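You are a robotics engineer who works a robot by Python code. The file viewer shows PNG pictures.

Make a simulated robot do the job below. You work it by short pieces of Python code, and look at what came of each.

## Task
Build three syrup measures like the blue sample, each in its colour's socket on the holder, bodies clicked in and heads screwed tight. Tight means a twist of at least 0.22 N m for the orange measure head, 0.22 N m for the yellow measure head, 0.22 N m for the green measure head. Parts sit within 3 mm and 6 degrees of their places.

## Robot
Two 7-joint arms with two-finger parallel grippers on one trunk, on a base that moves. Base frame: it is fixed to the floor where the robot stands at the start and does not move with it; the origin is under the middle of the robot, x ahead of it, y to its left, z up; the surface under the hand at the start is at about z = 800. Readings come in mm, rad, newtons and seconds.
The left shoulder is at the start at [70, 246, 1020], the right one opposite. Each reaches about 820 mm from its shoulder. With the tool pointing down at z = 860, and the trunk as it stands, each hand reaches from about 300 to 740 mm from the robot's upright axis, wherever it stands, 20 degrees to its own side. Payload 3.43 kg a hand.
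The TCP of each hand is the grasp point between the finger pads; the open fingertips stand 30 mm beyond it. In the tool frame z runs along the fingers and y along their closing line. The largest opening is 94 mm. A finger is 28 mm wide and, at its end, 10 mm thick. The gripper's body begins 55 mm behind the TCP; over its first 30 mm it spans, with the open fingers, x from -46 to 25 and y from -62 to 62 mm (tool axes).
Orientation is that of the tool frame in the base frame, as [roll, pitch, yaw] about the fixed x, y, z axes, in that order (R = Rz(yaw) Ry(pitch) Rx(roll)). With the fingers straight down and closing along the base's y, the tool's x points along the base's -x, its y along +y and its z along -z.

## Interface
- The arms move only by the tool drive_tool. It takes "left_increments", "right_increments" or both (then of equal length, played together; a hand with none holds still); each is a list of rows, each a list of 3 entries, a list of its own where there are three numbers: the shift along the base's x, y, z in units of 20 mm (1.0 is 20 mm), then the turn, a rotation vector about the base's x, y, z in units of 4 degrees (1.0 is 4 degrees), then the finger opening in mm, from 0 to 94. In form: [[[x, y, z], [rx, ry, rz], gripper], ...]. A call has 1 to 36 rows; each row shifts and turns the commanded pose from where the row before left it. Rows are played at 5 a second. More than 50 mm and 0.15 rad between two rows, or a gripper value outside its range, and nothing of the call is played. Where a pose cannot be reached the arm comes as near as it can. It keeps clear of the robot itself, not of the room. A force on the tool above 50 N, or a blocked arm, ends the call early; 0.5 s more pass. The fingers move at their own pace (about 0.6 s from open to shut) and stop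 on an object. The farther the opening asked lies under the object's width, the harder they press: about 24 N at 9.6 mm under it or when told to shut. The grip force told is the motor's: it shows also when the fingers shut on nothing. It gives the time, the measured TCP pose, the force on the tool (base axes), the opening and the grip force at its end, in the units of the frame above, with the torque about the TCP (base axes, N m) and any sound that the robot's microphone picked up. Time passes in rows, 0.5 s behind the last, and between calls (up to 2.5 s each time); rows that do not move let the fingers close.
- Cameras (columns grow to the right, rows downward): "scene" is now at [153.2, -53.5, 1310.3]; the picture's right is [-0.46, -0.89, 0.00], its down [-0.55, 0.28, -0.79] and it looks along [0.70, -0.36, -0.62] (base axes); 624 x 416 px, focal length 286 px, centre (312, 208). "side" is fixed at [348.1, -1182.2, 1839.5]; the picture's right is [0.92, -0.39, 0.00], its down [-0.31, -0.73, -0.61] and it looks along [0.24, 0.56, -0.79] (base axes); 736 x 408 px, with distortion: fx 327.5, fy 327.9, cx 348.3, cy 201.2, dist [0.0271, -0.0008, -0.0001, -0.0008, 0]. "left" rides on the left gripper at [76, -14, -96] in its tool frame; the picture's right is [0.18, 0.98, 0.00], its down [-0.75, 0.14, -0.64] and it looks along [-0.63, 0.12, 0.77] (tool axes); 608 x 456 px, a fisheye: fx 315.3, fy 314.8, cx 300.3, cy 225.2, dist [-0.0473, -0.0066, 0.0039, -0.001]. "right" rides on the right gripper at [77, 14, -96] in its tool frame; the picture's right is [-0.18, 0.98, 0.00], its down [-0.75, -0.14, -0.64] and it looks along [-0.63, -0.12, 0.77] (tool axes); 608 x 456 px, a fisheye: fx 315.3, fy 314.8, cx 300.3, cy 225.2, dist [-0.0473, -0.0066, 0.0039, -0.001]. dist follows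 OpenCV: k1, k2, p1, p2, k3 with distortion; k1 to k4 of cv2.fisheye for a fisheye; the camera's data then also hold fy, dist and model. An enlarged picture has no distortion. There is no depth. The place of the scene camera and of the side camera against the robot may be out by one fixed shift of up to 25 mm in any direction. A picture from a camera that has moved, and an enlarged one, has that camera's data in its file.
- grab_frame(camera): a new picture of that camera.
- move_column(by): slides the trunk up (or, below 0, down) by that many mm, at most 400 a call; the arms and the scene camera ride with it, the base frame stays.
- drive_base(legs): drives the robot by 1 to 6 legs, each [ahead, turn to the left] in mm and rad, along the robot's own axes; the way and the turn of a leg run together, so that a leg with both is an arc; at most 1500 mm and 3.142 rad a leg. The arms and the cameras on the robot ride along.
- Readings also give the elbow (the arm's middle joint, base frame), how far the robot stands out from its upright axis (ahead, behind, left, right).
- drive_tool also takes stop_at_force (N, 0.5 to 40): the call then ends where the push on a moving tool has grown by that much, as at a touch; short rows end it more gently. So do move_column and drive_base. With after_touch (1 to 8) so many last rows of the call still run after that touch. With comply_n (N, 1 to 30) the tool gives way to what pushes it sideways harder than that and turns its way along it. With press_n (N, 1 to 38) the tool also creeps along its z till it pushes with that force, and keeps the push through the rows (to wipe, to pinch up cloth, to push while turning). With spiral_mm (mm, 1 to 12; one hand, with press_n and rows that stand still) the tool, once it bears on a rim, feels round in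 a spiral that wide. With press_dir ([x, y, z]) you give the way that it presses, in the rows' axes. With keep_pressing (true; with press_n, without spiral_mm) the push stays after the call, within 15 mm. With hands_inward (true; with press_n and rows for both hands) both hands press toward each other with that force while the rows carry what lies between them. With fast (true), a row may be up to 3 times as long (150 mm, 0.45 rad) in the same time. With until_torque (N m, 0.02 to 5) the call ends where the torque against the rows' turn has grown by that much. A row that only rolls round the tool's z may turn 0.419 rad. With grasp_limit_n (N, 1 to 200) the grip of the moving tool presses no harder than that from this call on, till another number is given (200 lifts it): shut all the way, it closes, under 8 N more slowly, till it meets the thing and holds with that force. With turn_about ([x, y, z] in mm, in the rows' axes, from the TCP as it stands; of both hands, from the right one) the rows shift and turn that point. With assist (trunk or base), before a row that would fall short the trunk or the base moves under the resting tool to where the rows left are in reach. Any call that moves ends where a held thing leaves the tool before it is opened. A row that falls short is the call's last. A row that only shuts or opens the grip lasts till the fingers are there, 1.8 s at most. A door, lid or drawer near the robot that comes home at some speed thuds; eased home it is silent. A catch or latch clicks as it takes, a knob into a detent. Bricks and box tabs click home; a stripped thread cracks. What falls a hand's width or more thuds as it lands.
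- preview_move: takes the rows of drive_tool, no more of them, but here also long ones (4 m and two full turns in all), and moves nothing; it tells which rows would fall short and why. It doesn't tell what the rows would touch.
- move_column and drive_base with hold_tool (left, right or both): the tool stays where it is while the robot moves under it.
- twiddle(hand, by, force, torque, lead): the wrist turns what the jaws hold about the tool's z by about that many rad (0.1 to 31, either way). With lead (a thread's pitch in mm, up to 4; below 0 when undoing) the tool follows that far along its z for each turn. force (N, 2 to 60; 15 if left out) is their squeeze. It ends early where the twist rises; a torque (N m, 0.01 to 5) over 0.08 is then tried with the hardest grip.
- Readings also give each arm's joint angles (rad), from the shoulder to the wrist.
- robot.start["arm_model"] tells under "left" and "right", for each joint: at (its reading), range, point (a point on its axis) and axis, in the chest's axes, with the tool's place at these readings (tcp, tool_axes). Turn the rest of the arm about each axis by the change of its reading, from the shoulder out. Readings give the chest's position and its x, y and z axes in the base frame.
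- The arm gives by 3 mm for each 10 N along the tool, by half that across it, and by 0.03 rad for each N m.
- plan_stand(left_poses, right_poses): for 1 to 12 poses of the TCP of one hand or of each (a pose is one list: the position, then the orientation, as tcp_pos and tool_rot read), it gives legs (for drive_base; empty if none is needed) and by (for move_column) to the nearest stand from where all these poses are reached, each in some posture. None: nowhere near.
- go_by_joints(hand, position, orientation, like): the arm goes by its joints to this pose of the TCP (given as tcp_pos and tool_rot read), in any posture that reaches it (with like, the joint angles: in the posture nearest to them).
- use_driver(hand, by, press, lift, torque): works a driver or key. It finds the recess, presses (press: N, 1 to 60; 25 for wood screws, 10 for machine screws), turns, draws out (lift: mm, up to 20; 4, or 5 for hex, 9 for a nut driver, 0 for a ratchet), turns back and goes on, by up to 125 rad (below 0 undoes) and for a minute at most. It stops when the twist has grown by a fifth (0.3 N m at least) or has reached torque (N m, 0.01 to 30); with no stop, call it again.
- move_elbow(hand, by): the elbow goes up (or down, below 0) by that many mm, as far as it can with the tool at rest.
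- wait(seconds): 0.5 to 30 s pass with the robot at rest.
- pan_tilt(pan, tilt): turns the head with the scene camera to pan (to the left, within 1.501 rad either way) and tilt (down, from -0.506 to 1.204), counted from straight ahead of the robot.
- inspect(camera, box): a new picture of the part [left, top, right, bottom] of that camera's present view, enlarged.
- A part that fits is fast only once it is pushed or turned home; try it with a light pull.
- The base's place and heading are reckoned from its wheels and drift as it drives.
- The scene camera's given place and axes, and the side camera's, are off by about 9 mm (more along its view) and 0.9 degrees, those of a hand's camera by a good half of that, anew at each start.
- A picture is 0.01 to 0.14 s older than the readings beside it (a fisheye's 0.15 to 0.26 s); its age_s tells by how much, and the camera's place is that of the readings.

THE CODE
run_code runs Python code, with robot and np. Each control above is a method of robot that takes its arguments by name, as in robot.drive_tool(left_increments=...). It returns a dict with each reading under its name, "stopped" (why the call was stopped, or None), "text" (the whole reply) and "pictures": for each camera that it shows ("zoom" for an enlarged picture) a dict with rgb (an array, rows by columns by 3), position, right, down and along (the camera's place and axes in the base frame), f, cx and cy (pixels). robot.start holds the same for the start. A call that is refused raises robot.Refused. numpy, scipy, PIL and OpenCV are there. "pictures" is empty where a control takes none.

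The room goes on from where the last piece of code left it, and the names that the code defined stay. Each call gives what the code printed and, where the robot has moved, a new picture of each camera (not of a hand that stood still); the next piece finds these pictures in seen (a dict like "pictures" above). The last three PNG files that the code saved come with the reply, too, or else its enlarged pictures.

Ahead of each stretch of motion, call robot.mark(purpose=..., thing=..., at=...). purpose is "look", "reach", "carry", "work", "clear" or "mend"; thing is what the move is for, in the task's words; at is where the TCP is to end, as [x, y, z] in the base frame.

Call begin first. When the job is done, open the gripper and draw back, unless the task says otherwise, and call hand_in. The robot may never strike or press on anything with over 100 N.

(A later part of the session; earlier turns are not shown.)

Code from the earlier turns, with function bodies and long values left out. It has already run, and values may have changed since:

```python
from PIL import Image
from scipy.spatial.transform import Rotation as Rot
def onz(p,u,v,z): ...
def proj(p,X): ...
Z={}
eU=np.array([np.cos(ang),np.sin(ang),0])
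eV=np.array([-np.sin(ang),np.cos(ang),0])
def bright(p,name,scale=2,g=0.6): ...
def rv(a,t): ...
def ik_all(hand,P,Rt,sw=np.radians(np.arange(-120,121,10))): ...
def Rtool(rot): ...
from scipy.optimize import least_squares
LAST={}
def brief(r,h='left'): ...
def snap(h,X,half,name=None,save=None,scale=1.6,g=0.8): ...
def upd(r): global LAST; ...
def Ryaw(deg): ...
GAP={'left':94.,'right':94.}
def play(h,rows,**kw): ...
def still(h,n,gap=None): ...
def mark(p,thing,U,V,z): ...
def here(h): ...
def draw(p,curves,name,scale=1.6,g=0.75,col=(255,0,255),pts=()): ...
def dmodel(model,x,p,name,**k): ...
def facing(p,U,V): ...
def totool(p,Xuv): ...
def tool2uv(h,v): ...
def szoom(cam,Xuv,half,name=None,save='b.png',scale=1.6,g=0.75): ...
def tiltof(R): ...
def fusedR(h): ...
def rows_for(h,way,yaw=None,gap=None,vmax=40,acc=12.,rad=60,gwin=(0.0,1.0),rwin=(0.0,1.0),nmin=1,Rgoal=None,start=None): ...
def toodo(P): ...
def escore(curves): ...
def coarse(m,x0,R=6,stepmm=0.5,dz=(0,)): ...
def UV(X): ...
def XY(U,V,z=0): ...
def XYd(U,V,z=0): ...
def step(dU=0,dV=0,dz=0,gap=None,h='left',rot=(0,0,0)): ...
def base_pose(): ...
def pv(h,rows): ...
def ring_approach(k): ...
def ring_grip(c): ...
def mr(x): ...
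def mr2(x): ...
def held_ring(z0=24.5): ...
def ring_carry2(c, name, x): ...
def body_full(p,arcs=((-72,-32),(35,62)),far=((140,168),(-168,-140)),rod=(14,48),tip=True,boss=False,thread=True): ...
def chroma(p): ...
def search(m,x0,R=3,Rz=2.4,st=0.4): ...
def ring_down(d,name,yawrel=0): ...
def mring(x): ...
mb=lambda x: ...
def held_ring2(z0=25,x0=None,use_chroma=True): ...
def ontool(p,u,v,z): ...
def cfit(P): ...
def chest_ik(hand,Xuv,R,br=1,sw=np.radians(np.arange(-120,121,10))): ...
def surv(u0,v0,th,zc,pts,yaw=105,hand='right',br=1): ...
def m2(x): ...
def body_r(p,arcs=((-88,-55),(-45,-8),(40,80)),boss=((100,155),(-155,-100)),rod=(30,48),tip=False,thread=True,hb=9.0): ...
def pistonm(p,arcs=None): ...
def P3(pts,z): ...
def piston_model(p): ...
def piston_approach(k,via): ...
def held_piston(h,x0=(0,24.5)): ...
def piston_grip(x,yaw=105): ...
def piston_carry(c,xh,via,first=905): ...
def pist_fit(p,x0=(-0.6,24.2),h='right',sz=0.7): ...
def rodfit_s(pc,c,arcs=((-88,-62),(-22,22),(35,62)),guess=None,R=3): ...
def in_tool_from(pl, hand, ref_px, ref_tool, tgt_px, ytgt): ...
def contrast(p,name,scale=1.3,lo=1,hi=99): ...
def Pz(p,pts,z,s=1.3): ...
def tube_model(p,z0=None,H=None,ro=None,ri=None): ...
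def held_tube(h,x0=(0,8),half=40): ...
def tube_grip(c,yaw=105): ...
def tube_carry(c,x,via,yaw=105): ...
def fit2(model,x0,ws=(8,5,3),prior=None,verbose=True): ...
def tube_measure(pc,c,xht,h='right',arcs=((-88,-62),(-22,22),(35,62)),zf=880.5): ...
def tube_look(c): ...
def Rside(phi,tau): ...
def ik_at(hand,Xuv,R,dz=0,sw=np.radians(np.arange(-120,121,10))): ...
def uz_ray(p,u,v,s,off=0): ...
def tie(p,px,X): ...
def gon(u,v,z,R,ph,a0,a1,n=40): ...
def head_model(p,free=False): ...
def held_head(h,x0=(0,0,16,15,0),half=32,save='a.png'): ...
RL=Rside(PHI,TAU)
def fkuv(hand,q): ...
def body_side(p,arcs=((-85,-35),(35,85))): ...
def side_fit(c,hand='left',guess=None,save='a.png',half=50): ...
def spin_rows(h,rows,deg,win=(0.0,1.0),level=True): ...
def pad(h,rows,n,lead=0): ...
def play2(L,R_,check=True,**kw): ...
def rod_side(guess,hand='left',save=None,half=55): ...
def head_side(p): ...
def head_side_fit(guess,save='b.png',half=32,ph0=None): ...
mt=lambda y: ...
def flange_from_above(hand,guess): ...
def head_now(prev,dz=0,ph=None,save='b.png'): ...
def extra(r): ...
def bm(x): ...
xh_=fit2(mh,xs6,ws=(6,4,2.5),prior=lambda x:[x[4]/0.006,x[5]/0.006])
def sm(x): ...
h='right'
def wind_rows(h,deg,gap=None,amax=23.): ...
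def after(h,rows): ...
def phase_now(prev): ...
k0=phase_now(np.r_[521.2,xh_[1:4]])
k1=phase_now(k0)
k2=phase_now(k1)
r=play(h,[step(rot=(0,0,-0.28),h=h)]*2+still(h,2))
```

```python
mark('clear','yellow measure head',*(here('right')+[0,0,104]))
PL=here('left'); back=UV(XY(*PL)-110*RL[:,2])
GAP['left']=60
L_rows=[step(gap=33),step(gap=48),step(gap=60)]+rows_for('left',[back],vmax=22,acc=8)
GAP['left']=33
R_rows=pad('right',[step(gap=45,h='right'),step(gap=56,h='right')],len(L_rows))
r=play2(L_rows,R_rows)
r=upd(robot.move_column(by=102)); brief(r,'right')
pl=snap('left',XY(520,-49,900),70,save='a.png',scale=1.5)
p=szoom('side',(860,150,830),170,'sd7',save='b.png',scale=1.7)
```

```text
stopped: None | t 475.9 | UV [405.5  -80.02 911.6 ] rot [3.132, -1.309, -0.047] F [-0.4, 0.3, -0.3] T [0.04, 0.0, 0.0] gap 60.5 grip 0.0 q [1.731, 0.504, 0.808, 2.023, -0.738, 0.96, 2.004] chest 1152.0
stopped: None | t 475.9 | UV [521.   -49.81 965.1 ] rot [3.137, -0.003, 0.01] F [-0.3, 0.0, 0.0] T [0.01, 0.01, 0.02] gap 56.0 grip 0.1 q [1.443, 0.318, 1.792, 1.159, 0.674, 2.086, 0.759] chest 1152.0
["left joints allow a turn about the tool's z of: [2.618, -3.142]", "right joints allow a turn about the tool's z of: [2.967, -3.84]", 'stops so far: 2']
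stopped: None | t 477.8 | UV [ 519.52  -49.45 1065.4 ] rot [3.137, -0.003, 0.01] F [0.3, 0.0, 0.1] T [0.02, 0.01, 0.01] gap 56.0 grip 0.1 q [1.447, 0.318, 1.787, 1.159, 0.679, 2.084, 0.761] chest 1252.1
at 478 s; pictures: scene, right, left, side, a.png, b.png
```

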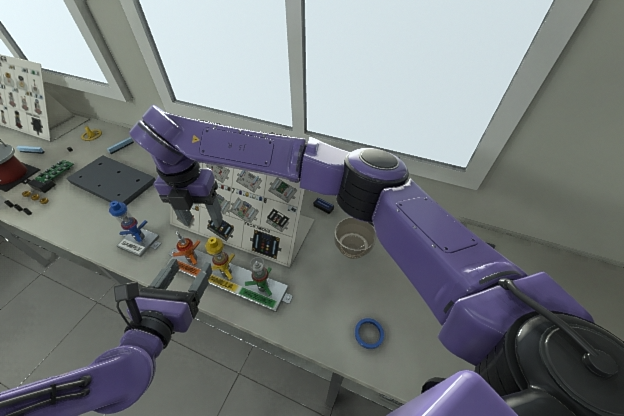

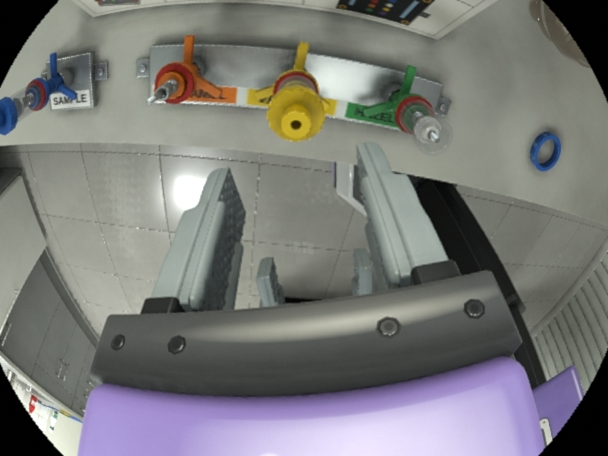

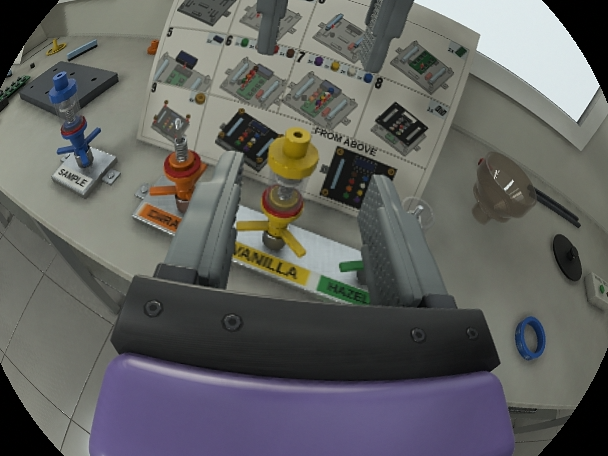

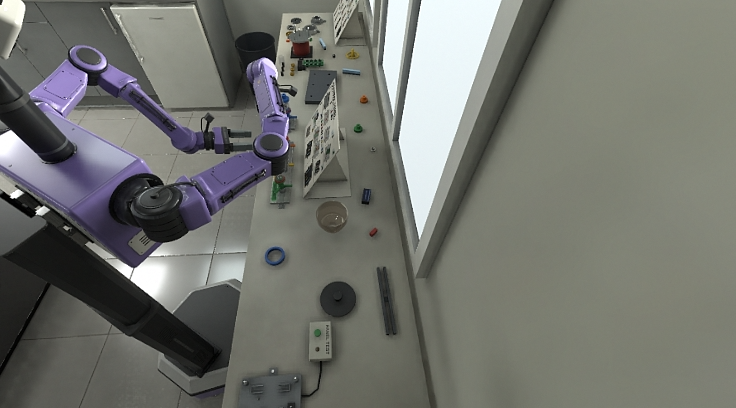

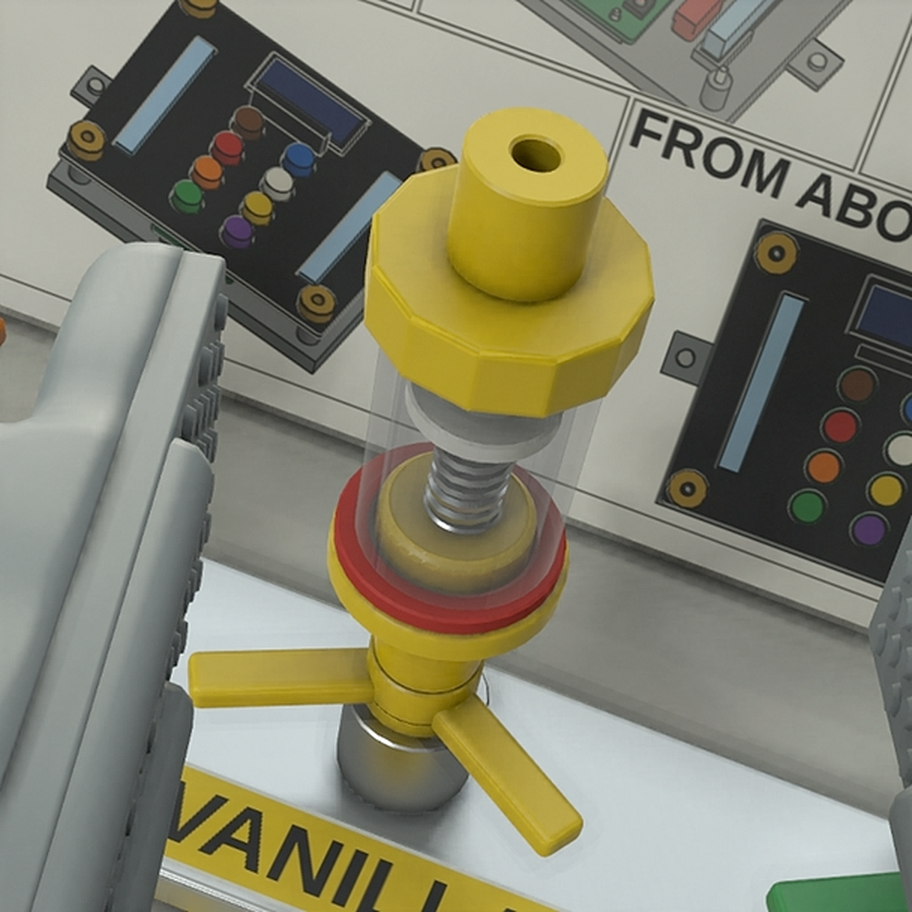

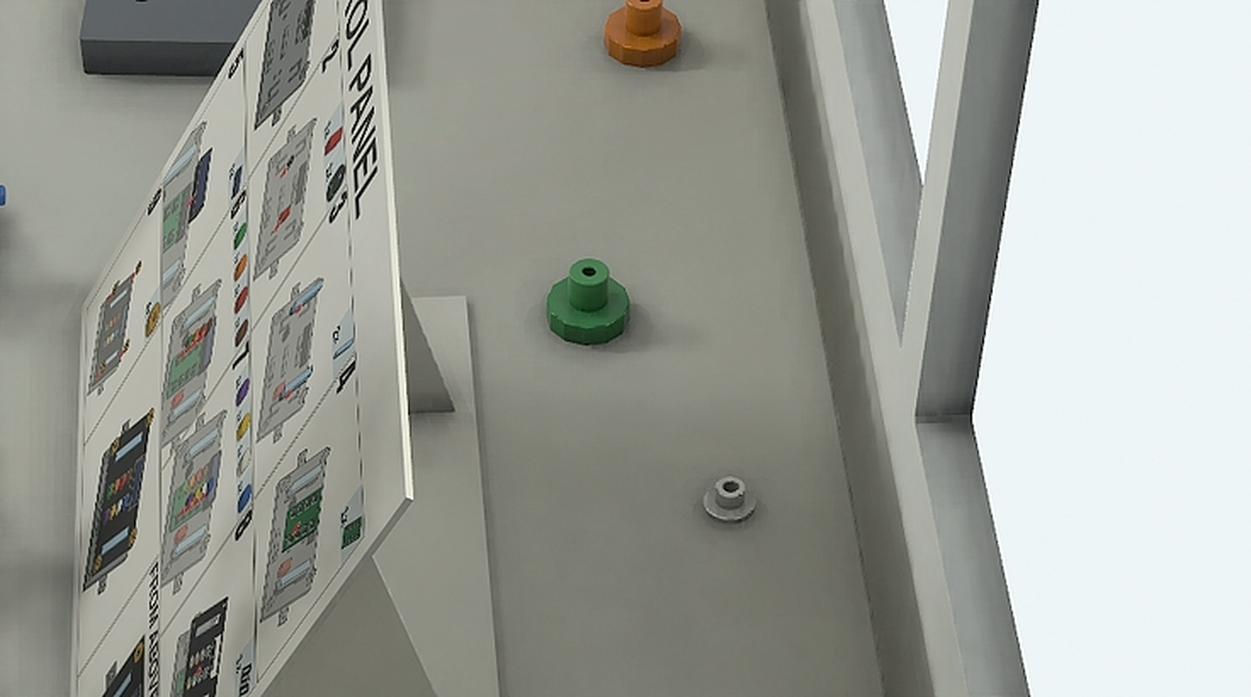

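```python
# tie the side camera to the present table frame
obs=[(Z['sd1'],434/1.6,503/1.6,(568,-726.6,824)),(Z['sd1'],483/1.6,255/1.6,(572.7,-672.6,812)),(Z['sd2'],439/1.2,386/1.2,(892.2,-804.3,829.5)),(Z['sd3'],356/1.2,226/1.2,(693.3,-492,811.5)),
     (Z['sd6'],450/1.3,257/1.3,(735.3,-806.8,849))]
pa=szoom('side',(500,-155,930),45,'sd8',save='a.png',scale=1.2); pb=szoom('side',(503,270,940),70,'sd9',save='b.png',scale=1.2)
```

```text
at 478 s; pictures: a.png, b.png
```

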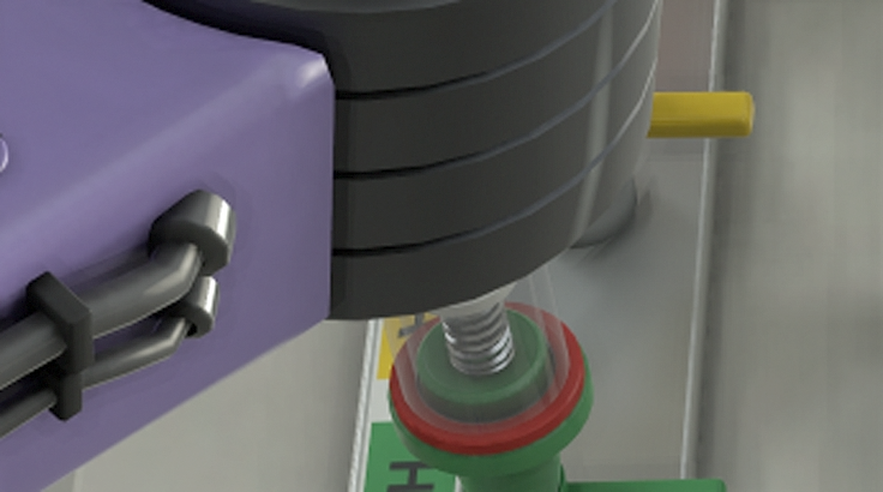

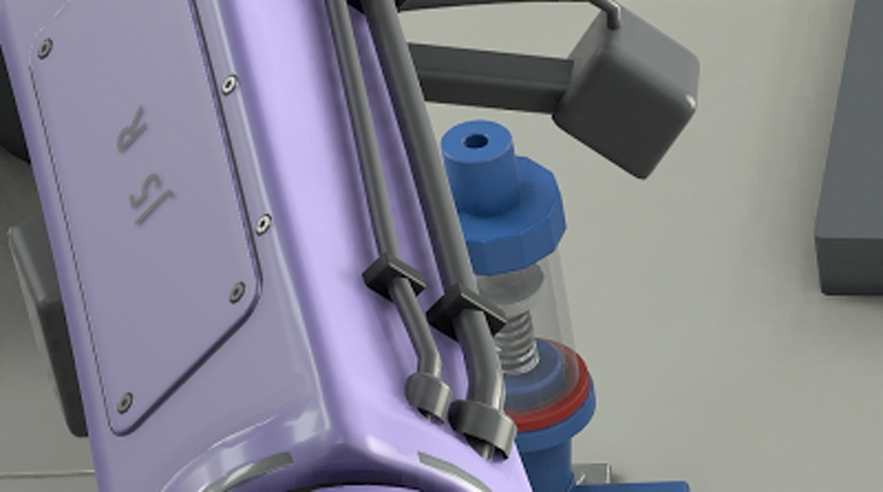

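```python
obs+=[(pa,483/1.2,357/1.2,(517,-164,890.5)),(pb,477/1.2,142/1.2,(523.5,262,964.5))]
def adj(p,x):
    q=dict(p); R_=Rot.from_rotvec(x[3:]).as_matrix(); q['position']=np.array(p['position'])+x[:3]
    for k in('right','down','along'): q[k]=R_@np.array(p[k])
    return q
def f(x): return np.r_[np.concatenate([(proj(adj(p,x),XY(*X))-[u,v])*np.linalg.norm(XY(*X)-p['position'])/p['f'] for p,u,v,X in obs]),x[:3]/20,x[3:]/0.03]
s=least_squares(f,np.zeros(6)); SADJ=s.x; print(SADJ,f(SADJ)[:-6].round(1))
q=adj(Z['sd7'],SADJ); S=lambda u,v,z:UV(onz(q,u/1.7,v/1.7,z)).round(1)
print('p3',S(730,486,812),'gh',S(589,271,830),'oh',S(643,38,812))
print('foot',S(466,296,803),S(497,690,803),'gusset foot',S(455,411,803),'card top R',S(411,499,1063),'card bottom L',S(83,308,803))
print('table back',S(768,0,800),S(830,400,800),S(880,697,800))
for z in (940,946,952): print('frame bottom',z,S(806,0,z),S(962,697,z))
for z in (1000,1020,1040): print('frame inner',z,S(917,417,z),S(972,417,z),S(975,697,z))
```

```text
[10.76 -9.76 -1.35 -0.01 -0.01  0.01] [ 1.  -0.2 -1.5  0.  -0.9 -0.2  1.5  0.2  0.2  0.8  0.9 -1.3 -0.9  0.6]
p3 [912.4  61.6 812. ] gh [857.4 199.9 830. ] oh [907.3 413.7 812. ]
foot [797.6 217.  803. ] [793. -55. 803.] gusset foot [786.4 131.8 803. ] card top R [ 747.6 -203.8 1063. ] card bottom L [605.1 219.1 803. ]
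table back [982.8 461.5 800. ] [971.4 132.1 800. ] [966.2 -67.2 800. ]
frame bottom 940 [963.9 260.1 940. ] [ 963.4 -198.3  940. ]
frame bottom 946 [962.2 251.5 946. ] [ 961.7 -203.8  946. ]
frame bottom 952 [960.4 242.9 952. ] [ 959.9 -209.3  952. ]
frame inner 1000 [ 953.4 -102.6 1000. ] [ 975.2 -103.9 1000. ] [ 951.  -253.7 1000. ]
frame inner 1020 [ 947.5 -124.6 1020. ] [ 968.8 -125.9 1020. ] [ 945.2 -272.1 1020. ]
frame inner 1040 [ 941.6 -146.6 1040. ] [ 962.3 -147.8 1040. ] [ 939.3 -290.5 1040. ]
at 478 s; pictures: none, as the robot has not moved
```

```python
def Rtilt(yaw,tilt):
    R_=Ryaw(yaw); return Rot.from_rotvec(R_[:,1]*np.radians(-tilt)).as_matrix()@R_
Rt=Rtilt(0,10); print('z axis',Rt[:,2]@eU,Rt[:,2]@eV,Rt[2,2],'x',Rt[:,0]@eU,Rt[2,0])
E=np.stack([eU,eV,[0,0,1.]])
ctop=np.array([np.array([748,-204,1063.])*(1-s)+np.array([756,219,1063.])*s for s in np.linspace(0,1,40)])
def seg_d(pts,a,b):
    d=b-a; t=np.clip((pts-a)@d/(d@d),0,1); return np.linalg.norm(pts-a-t[:,None]*d,axis=1).min()
def stand_ik(hand,u0,v0,th,zc,X,R_,filt=lambda q:True,sw=np.radians(np.arange(-120,121,10))):
    Rb=rv([0,0,1],np.radians(th)); O=np.array([u0,v0,zc],float)
    return [(round(np.degrees(s[0])),s[1],Rb@s[2]+O,Rb@s[3]+O) for s in ik_all(hand,Rb.T@(np.array(X,float)-O),Rb.T@E@R_,sw) if filt(s[1])]
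fr_=lambda q:q[2]>0 and q[5]>0 and q[0]>0.2
for st in ((150,-200,80),(140,-200,80),(150,-215,85),(165,-190,75)):
    print(st)
    for n,X in (('p3',(908,62,835)),('p3H',(895,62,900)),('over',(760,62,1135)),('oH',(518,66,995)),('o',(518,66,952))):
        s=stand_ik('right',*st,1252,X,Rt,fr_)
        print('  ',n,[(a[0],round(a[1][6],2),round(a[1][1],2),round(seg_d(ctop,a[2],a[3]))) for a in s if a[0]%20==0])
```

```text
z axis 0.17364817766693033 1.4415359075674439e-16 -0.984807753012208 x -0.984807753012208 -0.17364817766693033
(150, -200, 80)
   p3 [(20, np.float64(-2.47), np.float64(1.1), 68), (40, np.float64(-2.35), np.float64(1.27), 66), (60, np.float64(-2.34), np.float64(1.37), 58), (80, np.float64(-2.42), np.float64(1.3), 42)]
   p3H [(60, np.float64(-2.28), np.float64(1.47), 95), (100, np.float64(-2.52), np.float64(1.93), 59)]
   over [(60, np.float64(-2.14), np.float64(2.17), 260), (80, np.float64(-2.24), np.float64(1.93), 260), (100, np.float64(-2.48), np.float64(1.81), 197)]
   oH [(60, np.float64(-1.05), np.float64(1.09), 272), (80, np.float64(-1.26), np.float64(1.44), 219), (120, np.float64(-2.08), np.float64(2.13), 107)]
   o [(40, np.float64(-0.75), np.float64(0.77), 272), (60, np.float64(-0.95), np.float64(1.11), 247), (80, np.float64(-1.19), np.float64(1.44), 198)]
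(140, -200, 80)
   p3 [(20, np.float64(-2.52), np.float64(1.1), 63), (40, np.float64(-2.41), np.float64(1.26), 61), (60, np.float64(-2.4), np.float64(1.34), 53), (80, np.float64(-2.46), np.float64(1.28), 38)]
   p3H [(60, np.float64(-2.32), np.float64(1.47), 92)]
   over [(60, np.float64(-2.17), np.float64(2.16), 260), (80, np.float64(-2.27), np.float64(1.92), 260), (100, np.float64(-2.5), np.float64(1.8), 200)]
   oH [(100, np.float64(-1.61), np.float64(1.79), 142), (120, np.float64(-2.11), np.float64(2.13), 119)]
   o [(60, np.float64(-0.99), np.float64(1.13), 249), (80, np.float64(-1.23), np.float64(1.46), 202)]
(150, -215, 85)
   p3 [(20, np.float64(-2.48), np.float64(1.2), 68), (40, np.float64(-2.36), np.float64(1.37), 66), (60, np.float64(-2.36), np.float64(1.45), 57)]
   p3H [(60, np.float64(-2.29), np.float64(1.64), 94), (80, np.float64(-2.38), np.float64(1.75), 81), (100, np.float64(-2.53), np.float64(1.96), 59), (120, np.float64(-2.73), np.float64(2.15), 32)]
   over [(40, np.float64(-2.17), np.float64(2.45), 260), (60, np.float64(-2.16), np.float64(2.22), 260), (80, np.float64(-2.26), np.float64(2.02), 260), (100, np.float64(-2.49), np.float64(1.91), 198)]
   oH [(80, np.float64(-1.28), np.float64(1.71), 220), (100, np.float64(-1.59), np.float64(1.83), 139), (120, np.float64(-2.09), np.float64(2.16), 112)]
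   o [(100, np.float64(-1.52), np.float64(1.85), 130), (120, np.float64(-1.95), np.float64(2.19), 120)]
(165, -190, 75)
   p3 [(20, np.float64(-2.38), np.float64(0.99), 74), (40, np.float64(-2.26), np.float64(1.17), 73), (60, np.float64(-2.27), np.float64(1.29), 65), (80, np.float64(-2.35), np.float64(1.26), 48)]
   p3H [(40, np.float64(-2.2), np.float64(1.17), 102), (60, np.float64(-2.21), np.float64(1.38), 98), (80, np.float64(-2.31), np.float64(1.42), 86)]
   over [(100, np.float64(-2.43), np.float64(1.69), 191)]
   oH [(0, np.float64(-1.19), np.float64(-0.01), 293), (20, np.float64(-0.84), np.float64(0.34), 293), (40, np.float64(-0.86), np.float64(0.68), 292), (60, np.float64(-1.0), np.float64(1.01), 268), (80, np.float64(-1.21), np.float64(1.3), 213), (100, np.float64(-1.52), np.float64(1.31), 129)]
   o [(0, np.float64(-0.67), np.float64(-0.01), 279), (20, np.float64(-0.59), np.float64(0.33), 279), (40, np.float64(-0.71), np.float64(0.67), 271), (60, np.float64(-0.9), np.float64(1.0), 243), (80, np.float64(-1.14), np.float64(1.28), 192), (100, np.float64(-1.45), np.float64(1.28), 119)]
at 478 s; pictures: none, as the robot has not moved
```

```python
pos,th=base_pose(); print(pos,th)
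def sim_legs(pos,th,legs):
    u,v=pos; t=np.radians(th); tr=[]
    for a,b in legs:
        for i in range(20): t+=b/40; u+=a/20*np.cos(t); v+=a/20*np.sin(t); t+=b/40; tr.append((u,v))
    tr=np.array(tr); return (round(u),round(v),round(np.degrees(t),1)),np.linalg.norm(tr[:,None]-np.array([[433,-440],[433,-420],[433,-405],[445,490]])[None],axis=2).min(0).round()
legs=[[0,float(np.radians(90.5-th))],[560,float(np.radians(-3))],[150,float(np.radians(-27))]]
print(sim_legs(pos,th,legs))
```

```text
[ 110.72 -495.8 ] 55.29514502352618
((161, 207, np.float64(60.5)), array([323., 323., 323., 401.]))
at 478 s; pictures: none, as the robot has not moved
```

```python
mark('reach','piston',909,62,836)
r=upd(robot.drive_base(legs=legs)); brief(r,'right'); brief(r,'left'); print(base_pose(),extra(r))
```

```text
stopped: None | t 484.3 | UV [ 521.42  691.49 1068.6 ] rot [3.138, -0.004, 0.101] F [0.4, -0.3, 0.9] T [0.02, 0.01, 0.0] gap 56.0 grip 0.1 q [1.45, 0.319, 1.785, 1.159, 0.681, 2.086, 0.759] chest 1251.8
stopped: None | t 484.3 | UV [ 407.55  651.31 1013.8 ] rot [3.132, -1.308, 0.045] F [0.3, -0.2, 0.5] T [-0.02, 0.01, 0.02] gap 60.5 grip 0.1 q [1.742, 0.497, 0.801, 2.025, -0.735, 0.963, 2.011] chest 1251.8
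(array([151.56, 207.98]), np.float64(60.68094829775592)) ['clock: 484.3', 'stops so far: 2']
at 484 s; pictures: scene, right, left, side
```

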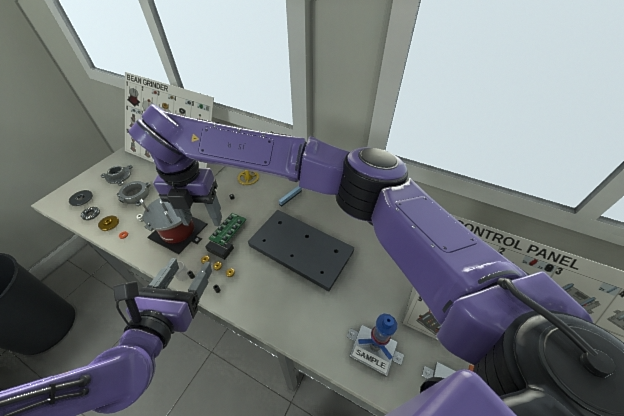

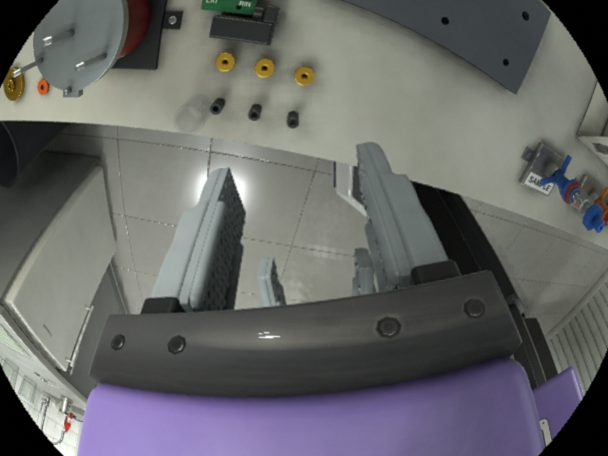

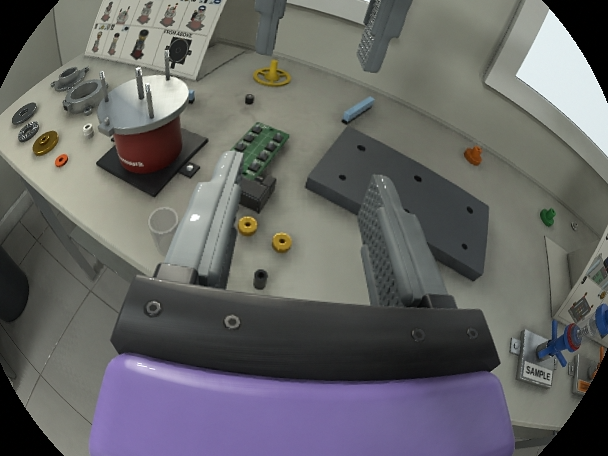

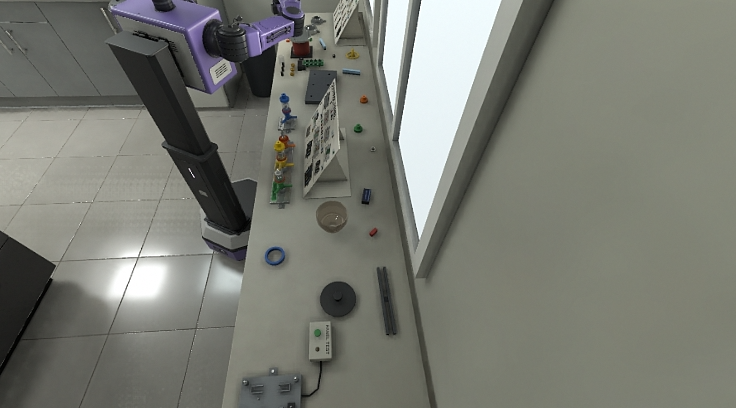

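```python
pA=snap('left',XY(907,414,815),60); pB=snap('left',XY(880,135,815),90); pC=snap('left',XY(523,262,900),85); pT=snap('right',XY(465,780,825),55); pT2=snap('left',XY(461,795,825),50)
Z.update(pA=pA,pB=pB,pC=pC,pT=pT,pT2=pT2)
def im(p,g=0.8): return (255*(p['rgb']/255.)**g).astype(np.uint8)
def sheet(ps,name):
    H=max(p['rgb'].shape[0] for p in ps); Image.fromarray(np.hstack([np.pad(im(p),((0,H-p['rgb'].shape[0]),(0,0),(0,0))) for p in ps])).save(name); print([p['rgb'].shape for p in ps])
sheet([pA,pB],'a.png'); sheet([pC],'b.png'); sheet([pT,pT2],'c.png')
```

```text
[(608, 608, 3), (608, 608, 3)]
[(608, 608, 3)]
[(608, 608, 3), (608, 608, 3)]
at 484 s; pictures: a.png, b.png, c.png
```

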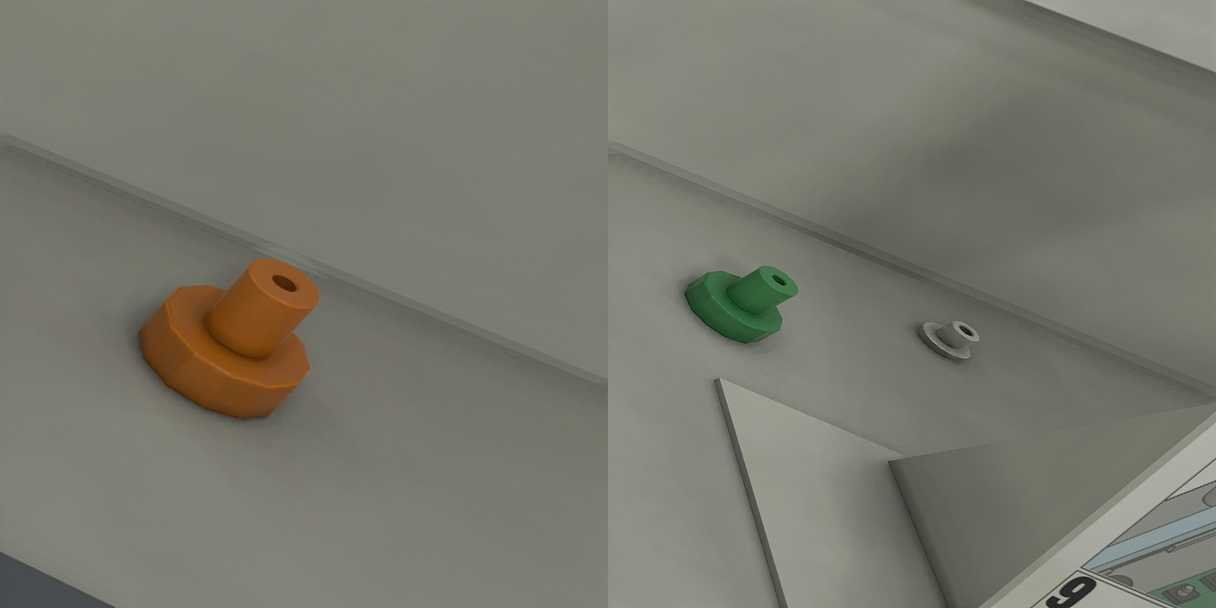

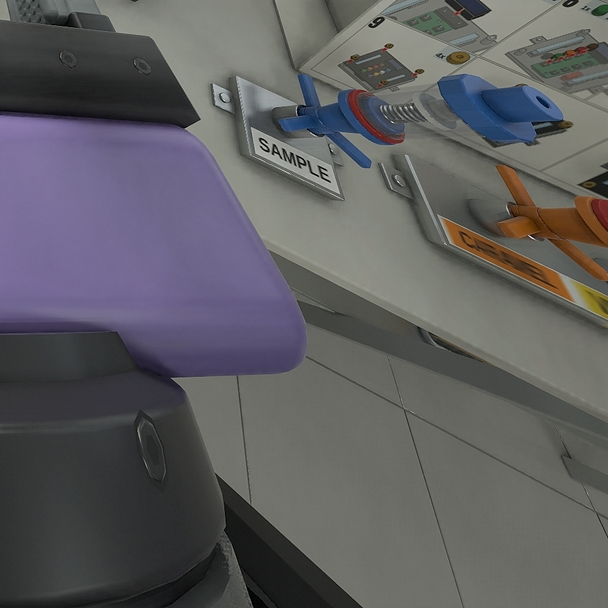

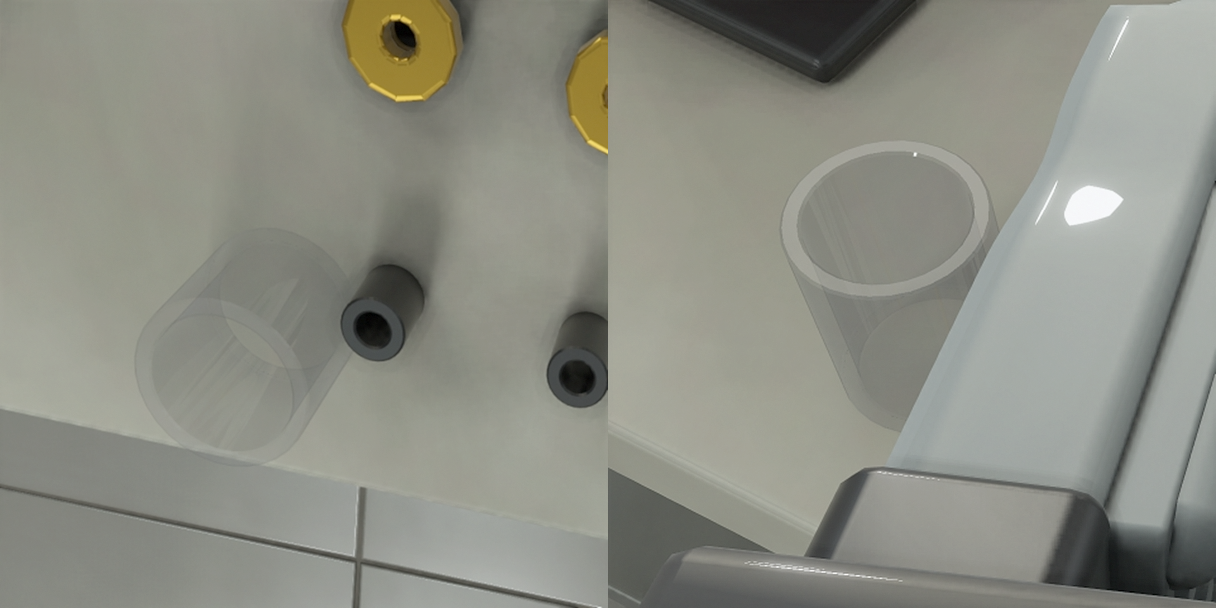

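```python
print('oh',UV(onz(pA,284,284,830)),'gh',UV(onz(pB,779-608,281,830)),'p3',UV(onz(pB,966-608,332,812)),'foot corner',UV(onz(pB,719-608,379,803)),'gusset',UV(onz(pB,904-608,458,803)))
print('sample top',UV(onz(pC,543,102,964.5)),'card corner',UV(onz(pC,300,68,803)))
print('t3',cfit(Pz(pT,[(135,360),(160,432),(240,467),(295,440),(311,395),(280,325),(205,297),(155,315)],849.2,1)),cfit(Pz(pT2,[(780-608,232),(830-608,157),(900-608,140),(970-608,165),(990-608,210),(940-608,283),(865-608,297),(800-608,275)],849.2,1)))
print('spacer top',[UV(onz(pT,372,329,z)) for z in (815,820,825)],'foot',UV(onz(pT,394,295,800)))
print('table edge',UV(onz(pT,0,408,800)),UV(onz(pT,605,540,800)))
print('frame',[(UV(onz(pB,1025-608,0,z)),UV(onz(pB,607,73,z))) for z in (946,)])
ps_=szoom('scene',(523,262,900),90,'sc1',save='a.png',scale=1.4)
```

```text
oh [901.04 421.51 830.  ] gh [851.5  198.72 830.  ] p3 [908.25  58.53 812.  ] foot corner [790.98 216.94 803.  ] gusset [789.34 123.15 803.  ]
sample top [522.45 257.91 964.5 ] card corner [604.88 211.01 803.  ]
t3 (array([460.68, 798.26]), np.float64(17.818463268114872), np.float64(0.5807753313881078)) (array([460.11, 800.67]), np.float64(17.402080381171388), np.float64(0.15728471942391062))
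spacer top [array([466.04, 775.25, 815.  ]), array([467.91, 774.3 , 820.  ]), array([469.79, 773.34, 825.  ])] foot [469.34 773.49 800.  ]
table edge [421.74 864.94 800.  ] [419.57 717.39 800.  ]
frame [(array([973.24, 166.47, 946.  ]), array([970.11,  76.2 , 946.  ]))]
at 484 s; pictures: a.png
```

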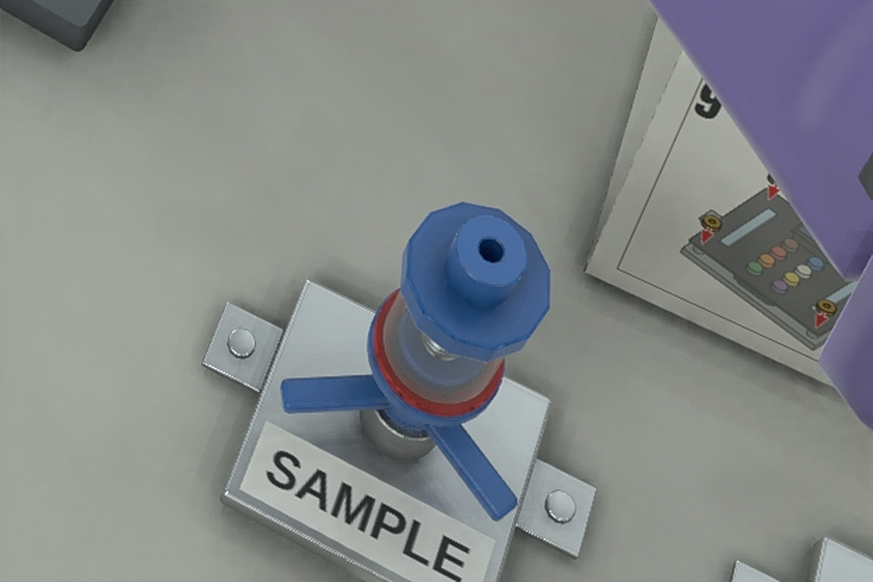

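```python
def boxl(hand,x0,x1,y,z):
    T=np.array(LAST[hand+'_tcp_pos']); R_=Rtool(LAST[hand+'_tool_rot']); C=[(x0,-y),(x1,-y),(x1,y),(x0,y),(x0,-y)]
    return [np.array([T+R_@np.array([a[0]+(b[0]-a[0])*s,a[1]+(b[1]-a[1])*s,z]) for s in np.linspace(0,1,14)]) for a,b in zip(C[:-1],C[1:])]
p=szoom('scene',tool2uv('right',[0,0,-90]),130,save=None)
q=dict(p); q['position']=np.array(p['position'])+XYd(5,8,0)*0
draw(q,boxl('right',-46,25,62,-55)+boxl('right',-46,25,62,-85)+boxl('right',-46,25,62,-115),'a.png',scale=2.0)
p=szoom('scene',tool2uv('left',[0,0,-90]),130,save=None)
draw(p,boxl('left',-46,25,62,-55)+boxl('left',-46,25,62,-85)+boxl('left',-46,25,62,-115),'b.png',scale=2.0)
```

```text
at 484 s; pictures: a.png, b.png
```

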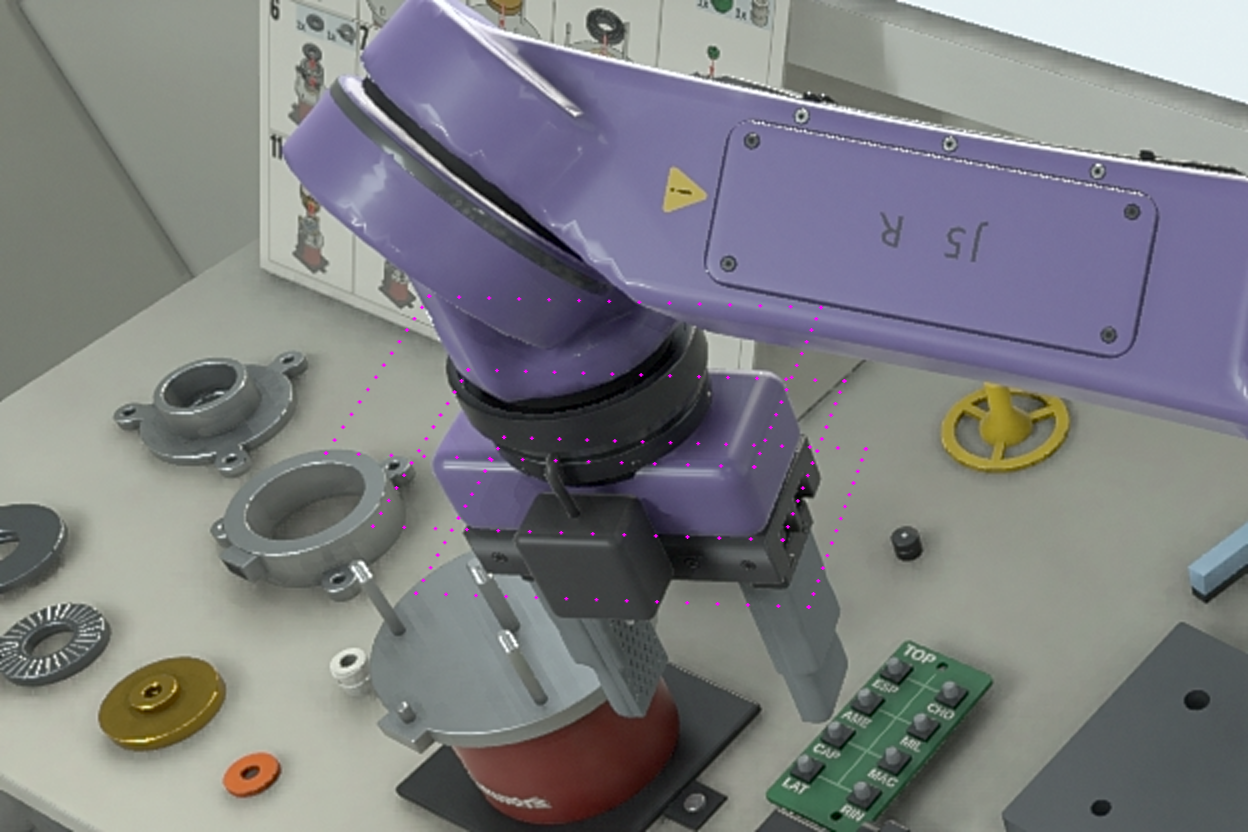

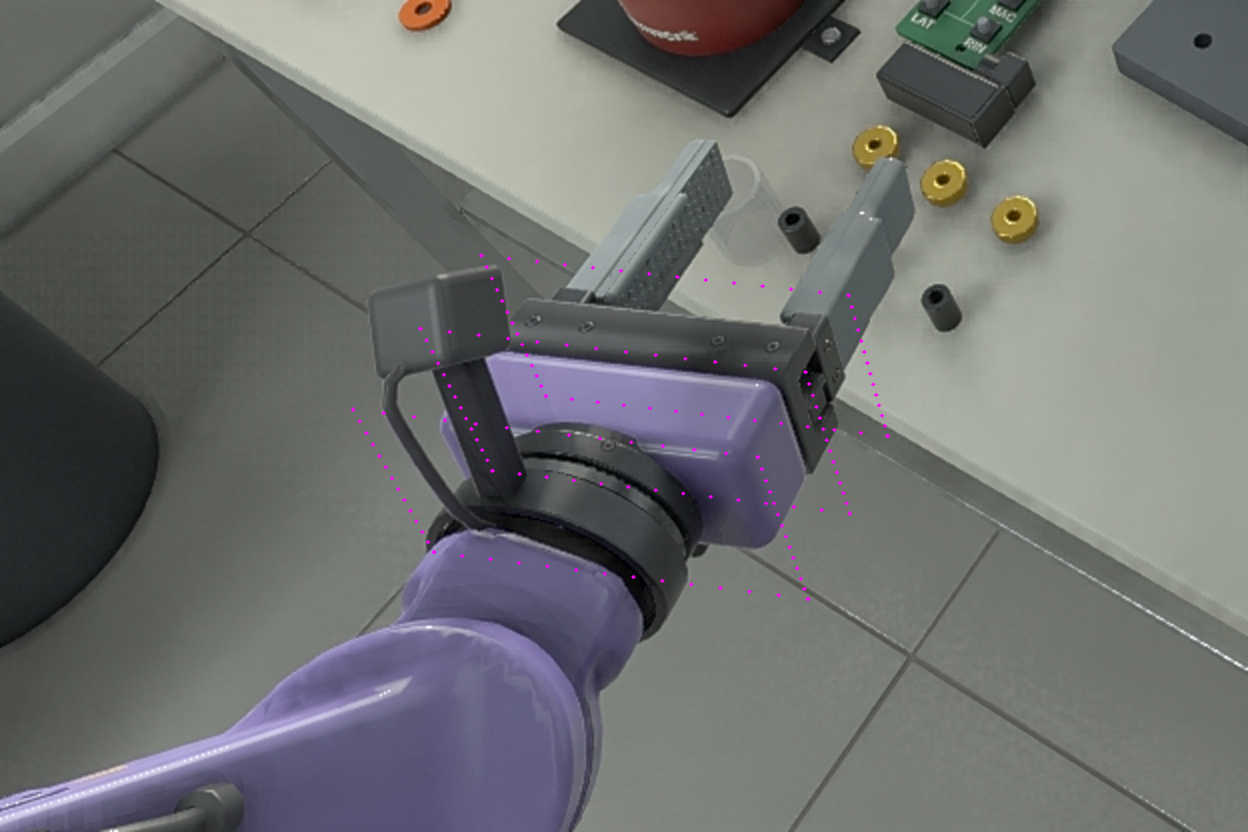

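```python
h='right'; RP=Rtilt(340,8); P3c=np.array([908.3,58.5,812.])
def tcpR(target,off,R_): return UV(XY(*target)-R_@np.array(off,float))
gp=tcpR(P3c,[0,0,24.5],RP); mid=tcpR(P3c,[0,0,24.5+95],RP); print(gp,mid)
def clearance(hand):
    X,R_,pts=fkuv(hand,LAST[hand+'_joint angles']); return 'elbow',pts[3].round(),'wrist',pts[5].round(),'forearm to card top',round(seg_d(ctop,pts[3],pts[5])),'upper',round(seg_d(ctop,pts[1],pts[3]))
print(clearance(h))
way=[(770,430,1065),(888,235,1020),(892,100,975),mid]
rows=rows_for(h,way,Rgoal=RP,gap=28,vmax=36,rad=70,rwin=(0,0.8)); print(len(rows),pv(h,rows))
```

```text
[905.1   59.67 836.26] [892.67  64.19 930.34]
('elbow', array([ 592.,  366., 1225.]), 'wrist', array([ 519.,  692., 1258.]), 'forearm to card top', 273, 'upper', 273)
36 every row is in reach
at 484 s; pictures: scene, side
```

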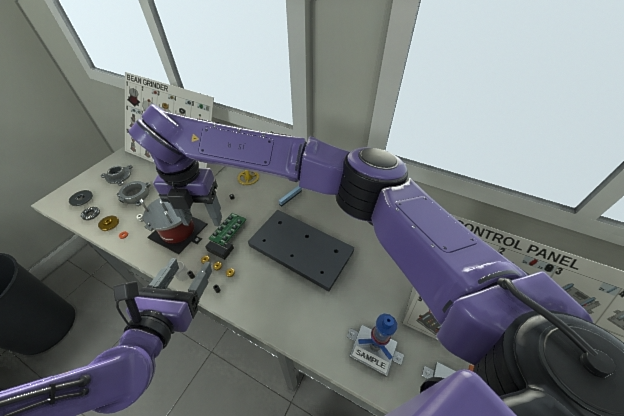

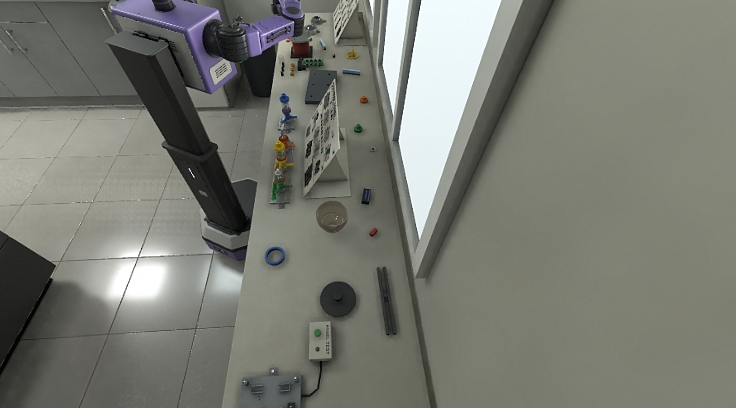

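```python
def sweep(h,rows):
    T=np.array(LAST[h+'_tcp_pos']); R_=fusedR(h); cam=np.array([77,14 if h=='right' else -14,-96.])
    body=np.array([(x,y,z) for x in(-46,25) for y in(-62,62) for z in(-55,-90)]+[(55*np.cos(a),55*np.sin(a),-190) for a in np.arange(0,6.28,0.5)]); out=[]
    for a,b,c in rows:
        T=T+np.array(a)*20; R_=Rot.from_rotvec(np.radians(np.array(b)*4)).as_matrix()@R_
        B=np.array([UV(T+R_@v) for v in body]); C=UV(T+R_@cam); hi=B[B[:,2]>935]
        out.append((max(hi[:,0].max(),C[0]+25),np.linalg.norm(ctop-C,axis=1).min()-25,min(np.linalg.norm(ctop-b_,axis=1).min() for b_ in B)))
    out=np.array(out); return 'max U',out[:,0].max().round(),'camera to card top',out[:,1].min().round(),'body to card top',out[:,2].min().round()
sw_=sweep(h,rows); print(sw_)
if sw_[1]<950 and sw_[3]>15 and sw_[5]>25:
    mark('reach','piston',*gp)
    play(h,rows); print(clearance(h))
    p=snap(h,XY(*(P3c-[0,0,5])),30); m=piston_model(p); bright(p,'a.png',1.2,0.7)
```

```text
('max U', np.float64(949.0), 'camera to card top', np.float64(32.0), 'body to card top', np.float64(53.0))
stopped: None | t 491.8 | UV [893.28  65.47 929.7 ] rot [3.14, 0.137, 2.479] F [0.0, -0.7, -0.3] T [-0.02, -0.03, -0.01] gap 28.4 grip 0.0 q [1.578, 2.018, 1.183, 1.529, 1.098, 1.304, -2.532] chest 1253.9
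    ["right joints allow a turn about the tool's z of: [6.283, -0.524]", 'stops so far: 2']
('elbow', array([ 592.,  -70., 1242.]), 'wrist', array([ 869.,   73., 1118.]), 'forearm to card top', 98, 'upper', 239)
at 492 s; pictures: scene, right, side, a.png
```

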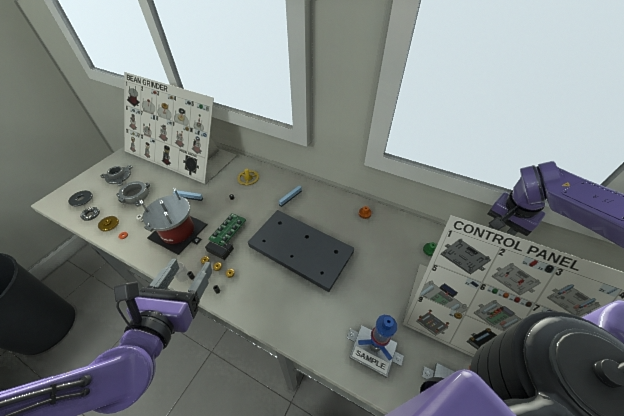

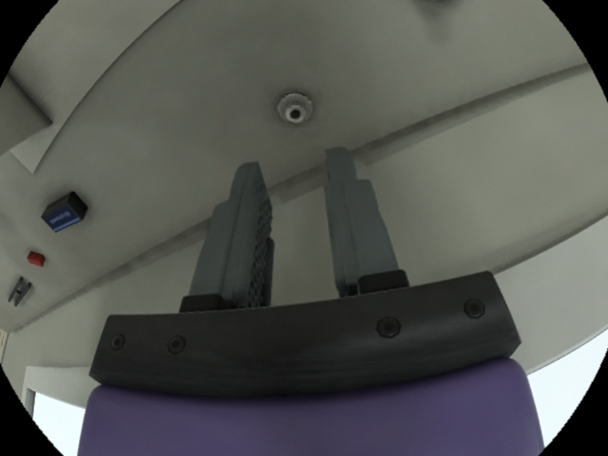

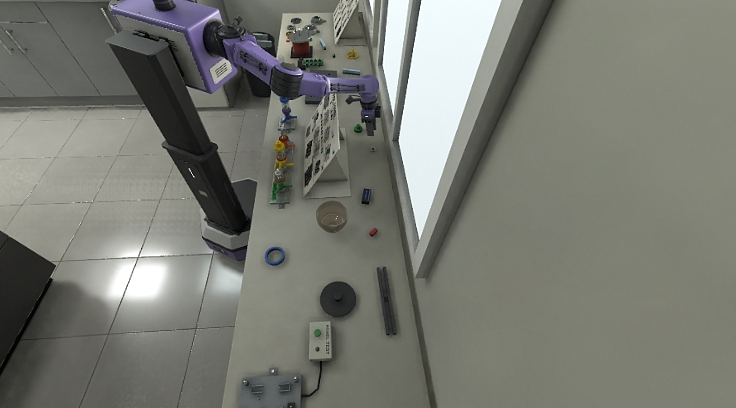

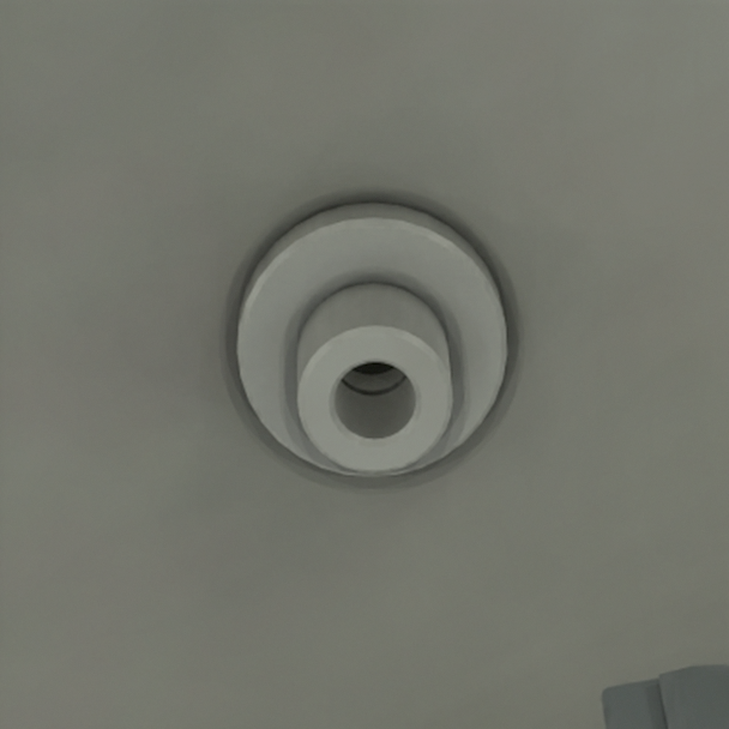

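```python
xp=fit2(m,coarse(m,P3c,4,0.5),ws=(6,4,2.5),prior=lambda x:[(x[2]-811.5)/0.2]); print(totool(p,xp))
gp=tcpR(xp,[0,0,24.5],RP)
for X in (here(h),gp):
    print([(a[0],a[2].round(),round(a[1][6],2),round(a[1][1],2),round(seg_d(ctop,a[2],UV(XY(*X)-190*RP[:,2])))) for a in ik_at(h,X,RP) if a[1][2]>0 and a[1][5]>0 and a[1][0]>0.2 and a[0]>=0])
```

```text
fit [907.82  59.46 811.5 ] med res 0.73
[  0.57  -0.82 119.24]
[(40, array([ 629.,  -12., 1336.]), np.float64(-2.46), np.float64(1.98), 118), (50, array([ 618.,  -35., 1313.]), np.float64(-2.44), np.float64(1.96), 114), (60, array([ 608.,  -53., 1287.]), np.float64(-2.46), np.float64(1.97), 109), (70, array([ 597.,  -66., 1257.]), np.float64(-2.5), np.float64(2.0), 102), (80, array([ 587.,  -73., 1226.]), np.float64(-2.56), np.float64(2.04), 93), (90, array([ 577.,  -74., 1194.]), np.float64(-2.64), np.float64(2.11), 82), (100, array([ 568.,  -70., 1162.]), np.float64(-2.74), np.float64(2.17), 71), (110, array([ 561.,  -60., 1130.]), np.float64(-2.85), np.float64(2.25), 59), (120, array([ 555.,  -44., 1101.]), np.float64(-2.98), np.float64(2.32), 49)]
[(40, array([ 653.,    3., 1262.]), np.float64(-2.47), np.float64(1.71), 65), (50, array([ 641.,  -15., 1244.]), np.float64(-2.45), np.float64(1.75), 58), (60, array([ 629.,  -30., 1223.]), np.float64(-2.47), np.float64(1.82), 49), (70, array([ 616.,  -40., 1200.]), np.float64(-2.51), np.float64(1.91), 38), (80, array([ 603.,  -45., 1176.]), np.float64(-2.57), np.float64(2.0), 27), (90, array([ 591.,  -45., 1150.]), np.float64(-2.64), np.float64(2.09), 15), (100, array([ 579.,  -41., 1125.]), np.float64(-2.73), np.float64(2.18), 4), (110, array([ 569.,  -32., 1100.]), np.float64(-2.82), np.float64(2.27), 8), (120, array([ 560.,  -18., 1077.]), np.float64(-2.92), np.float64(2.35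), 18)]
at 492 s; pictures: none, as the robot has not moved
```

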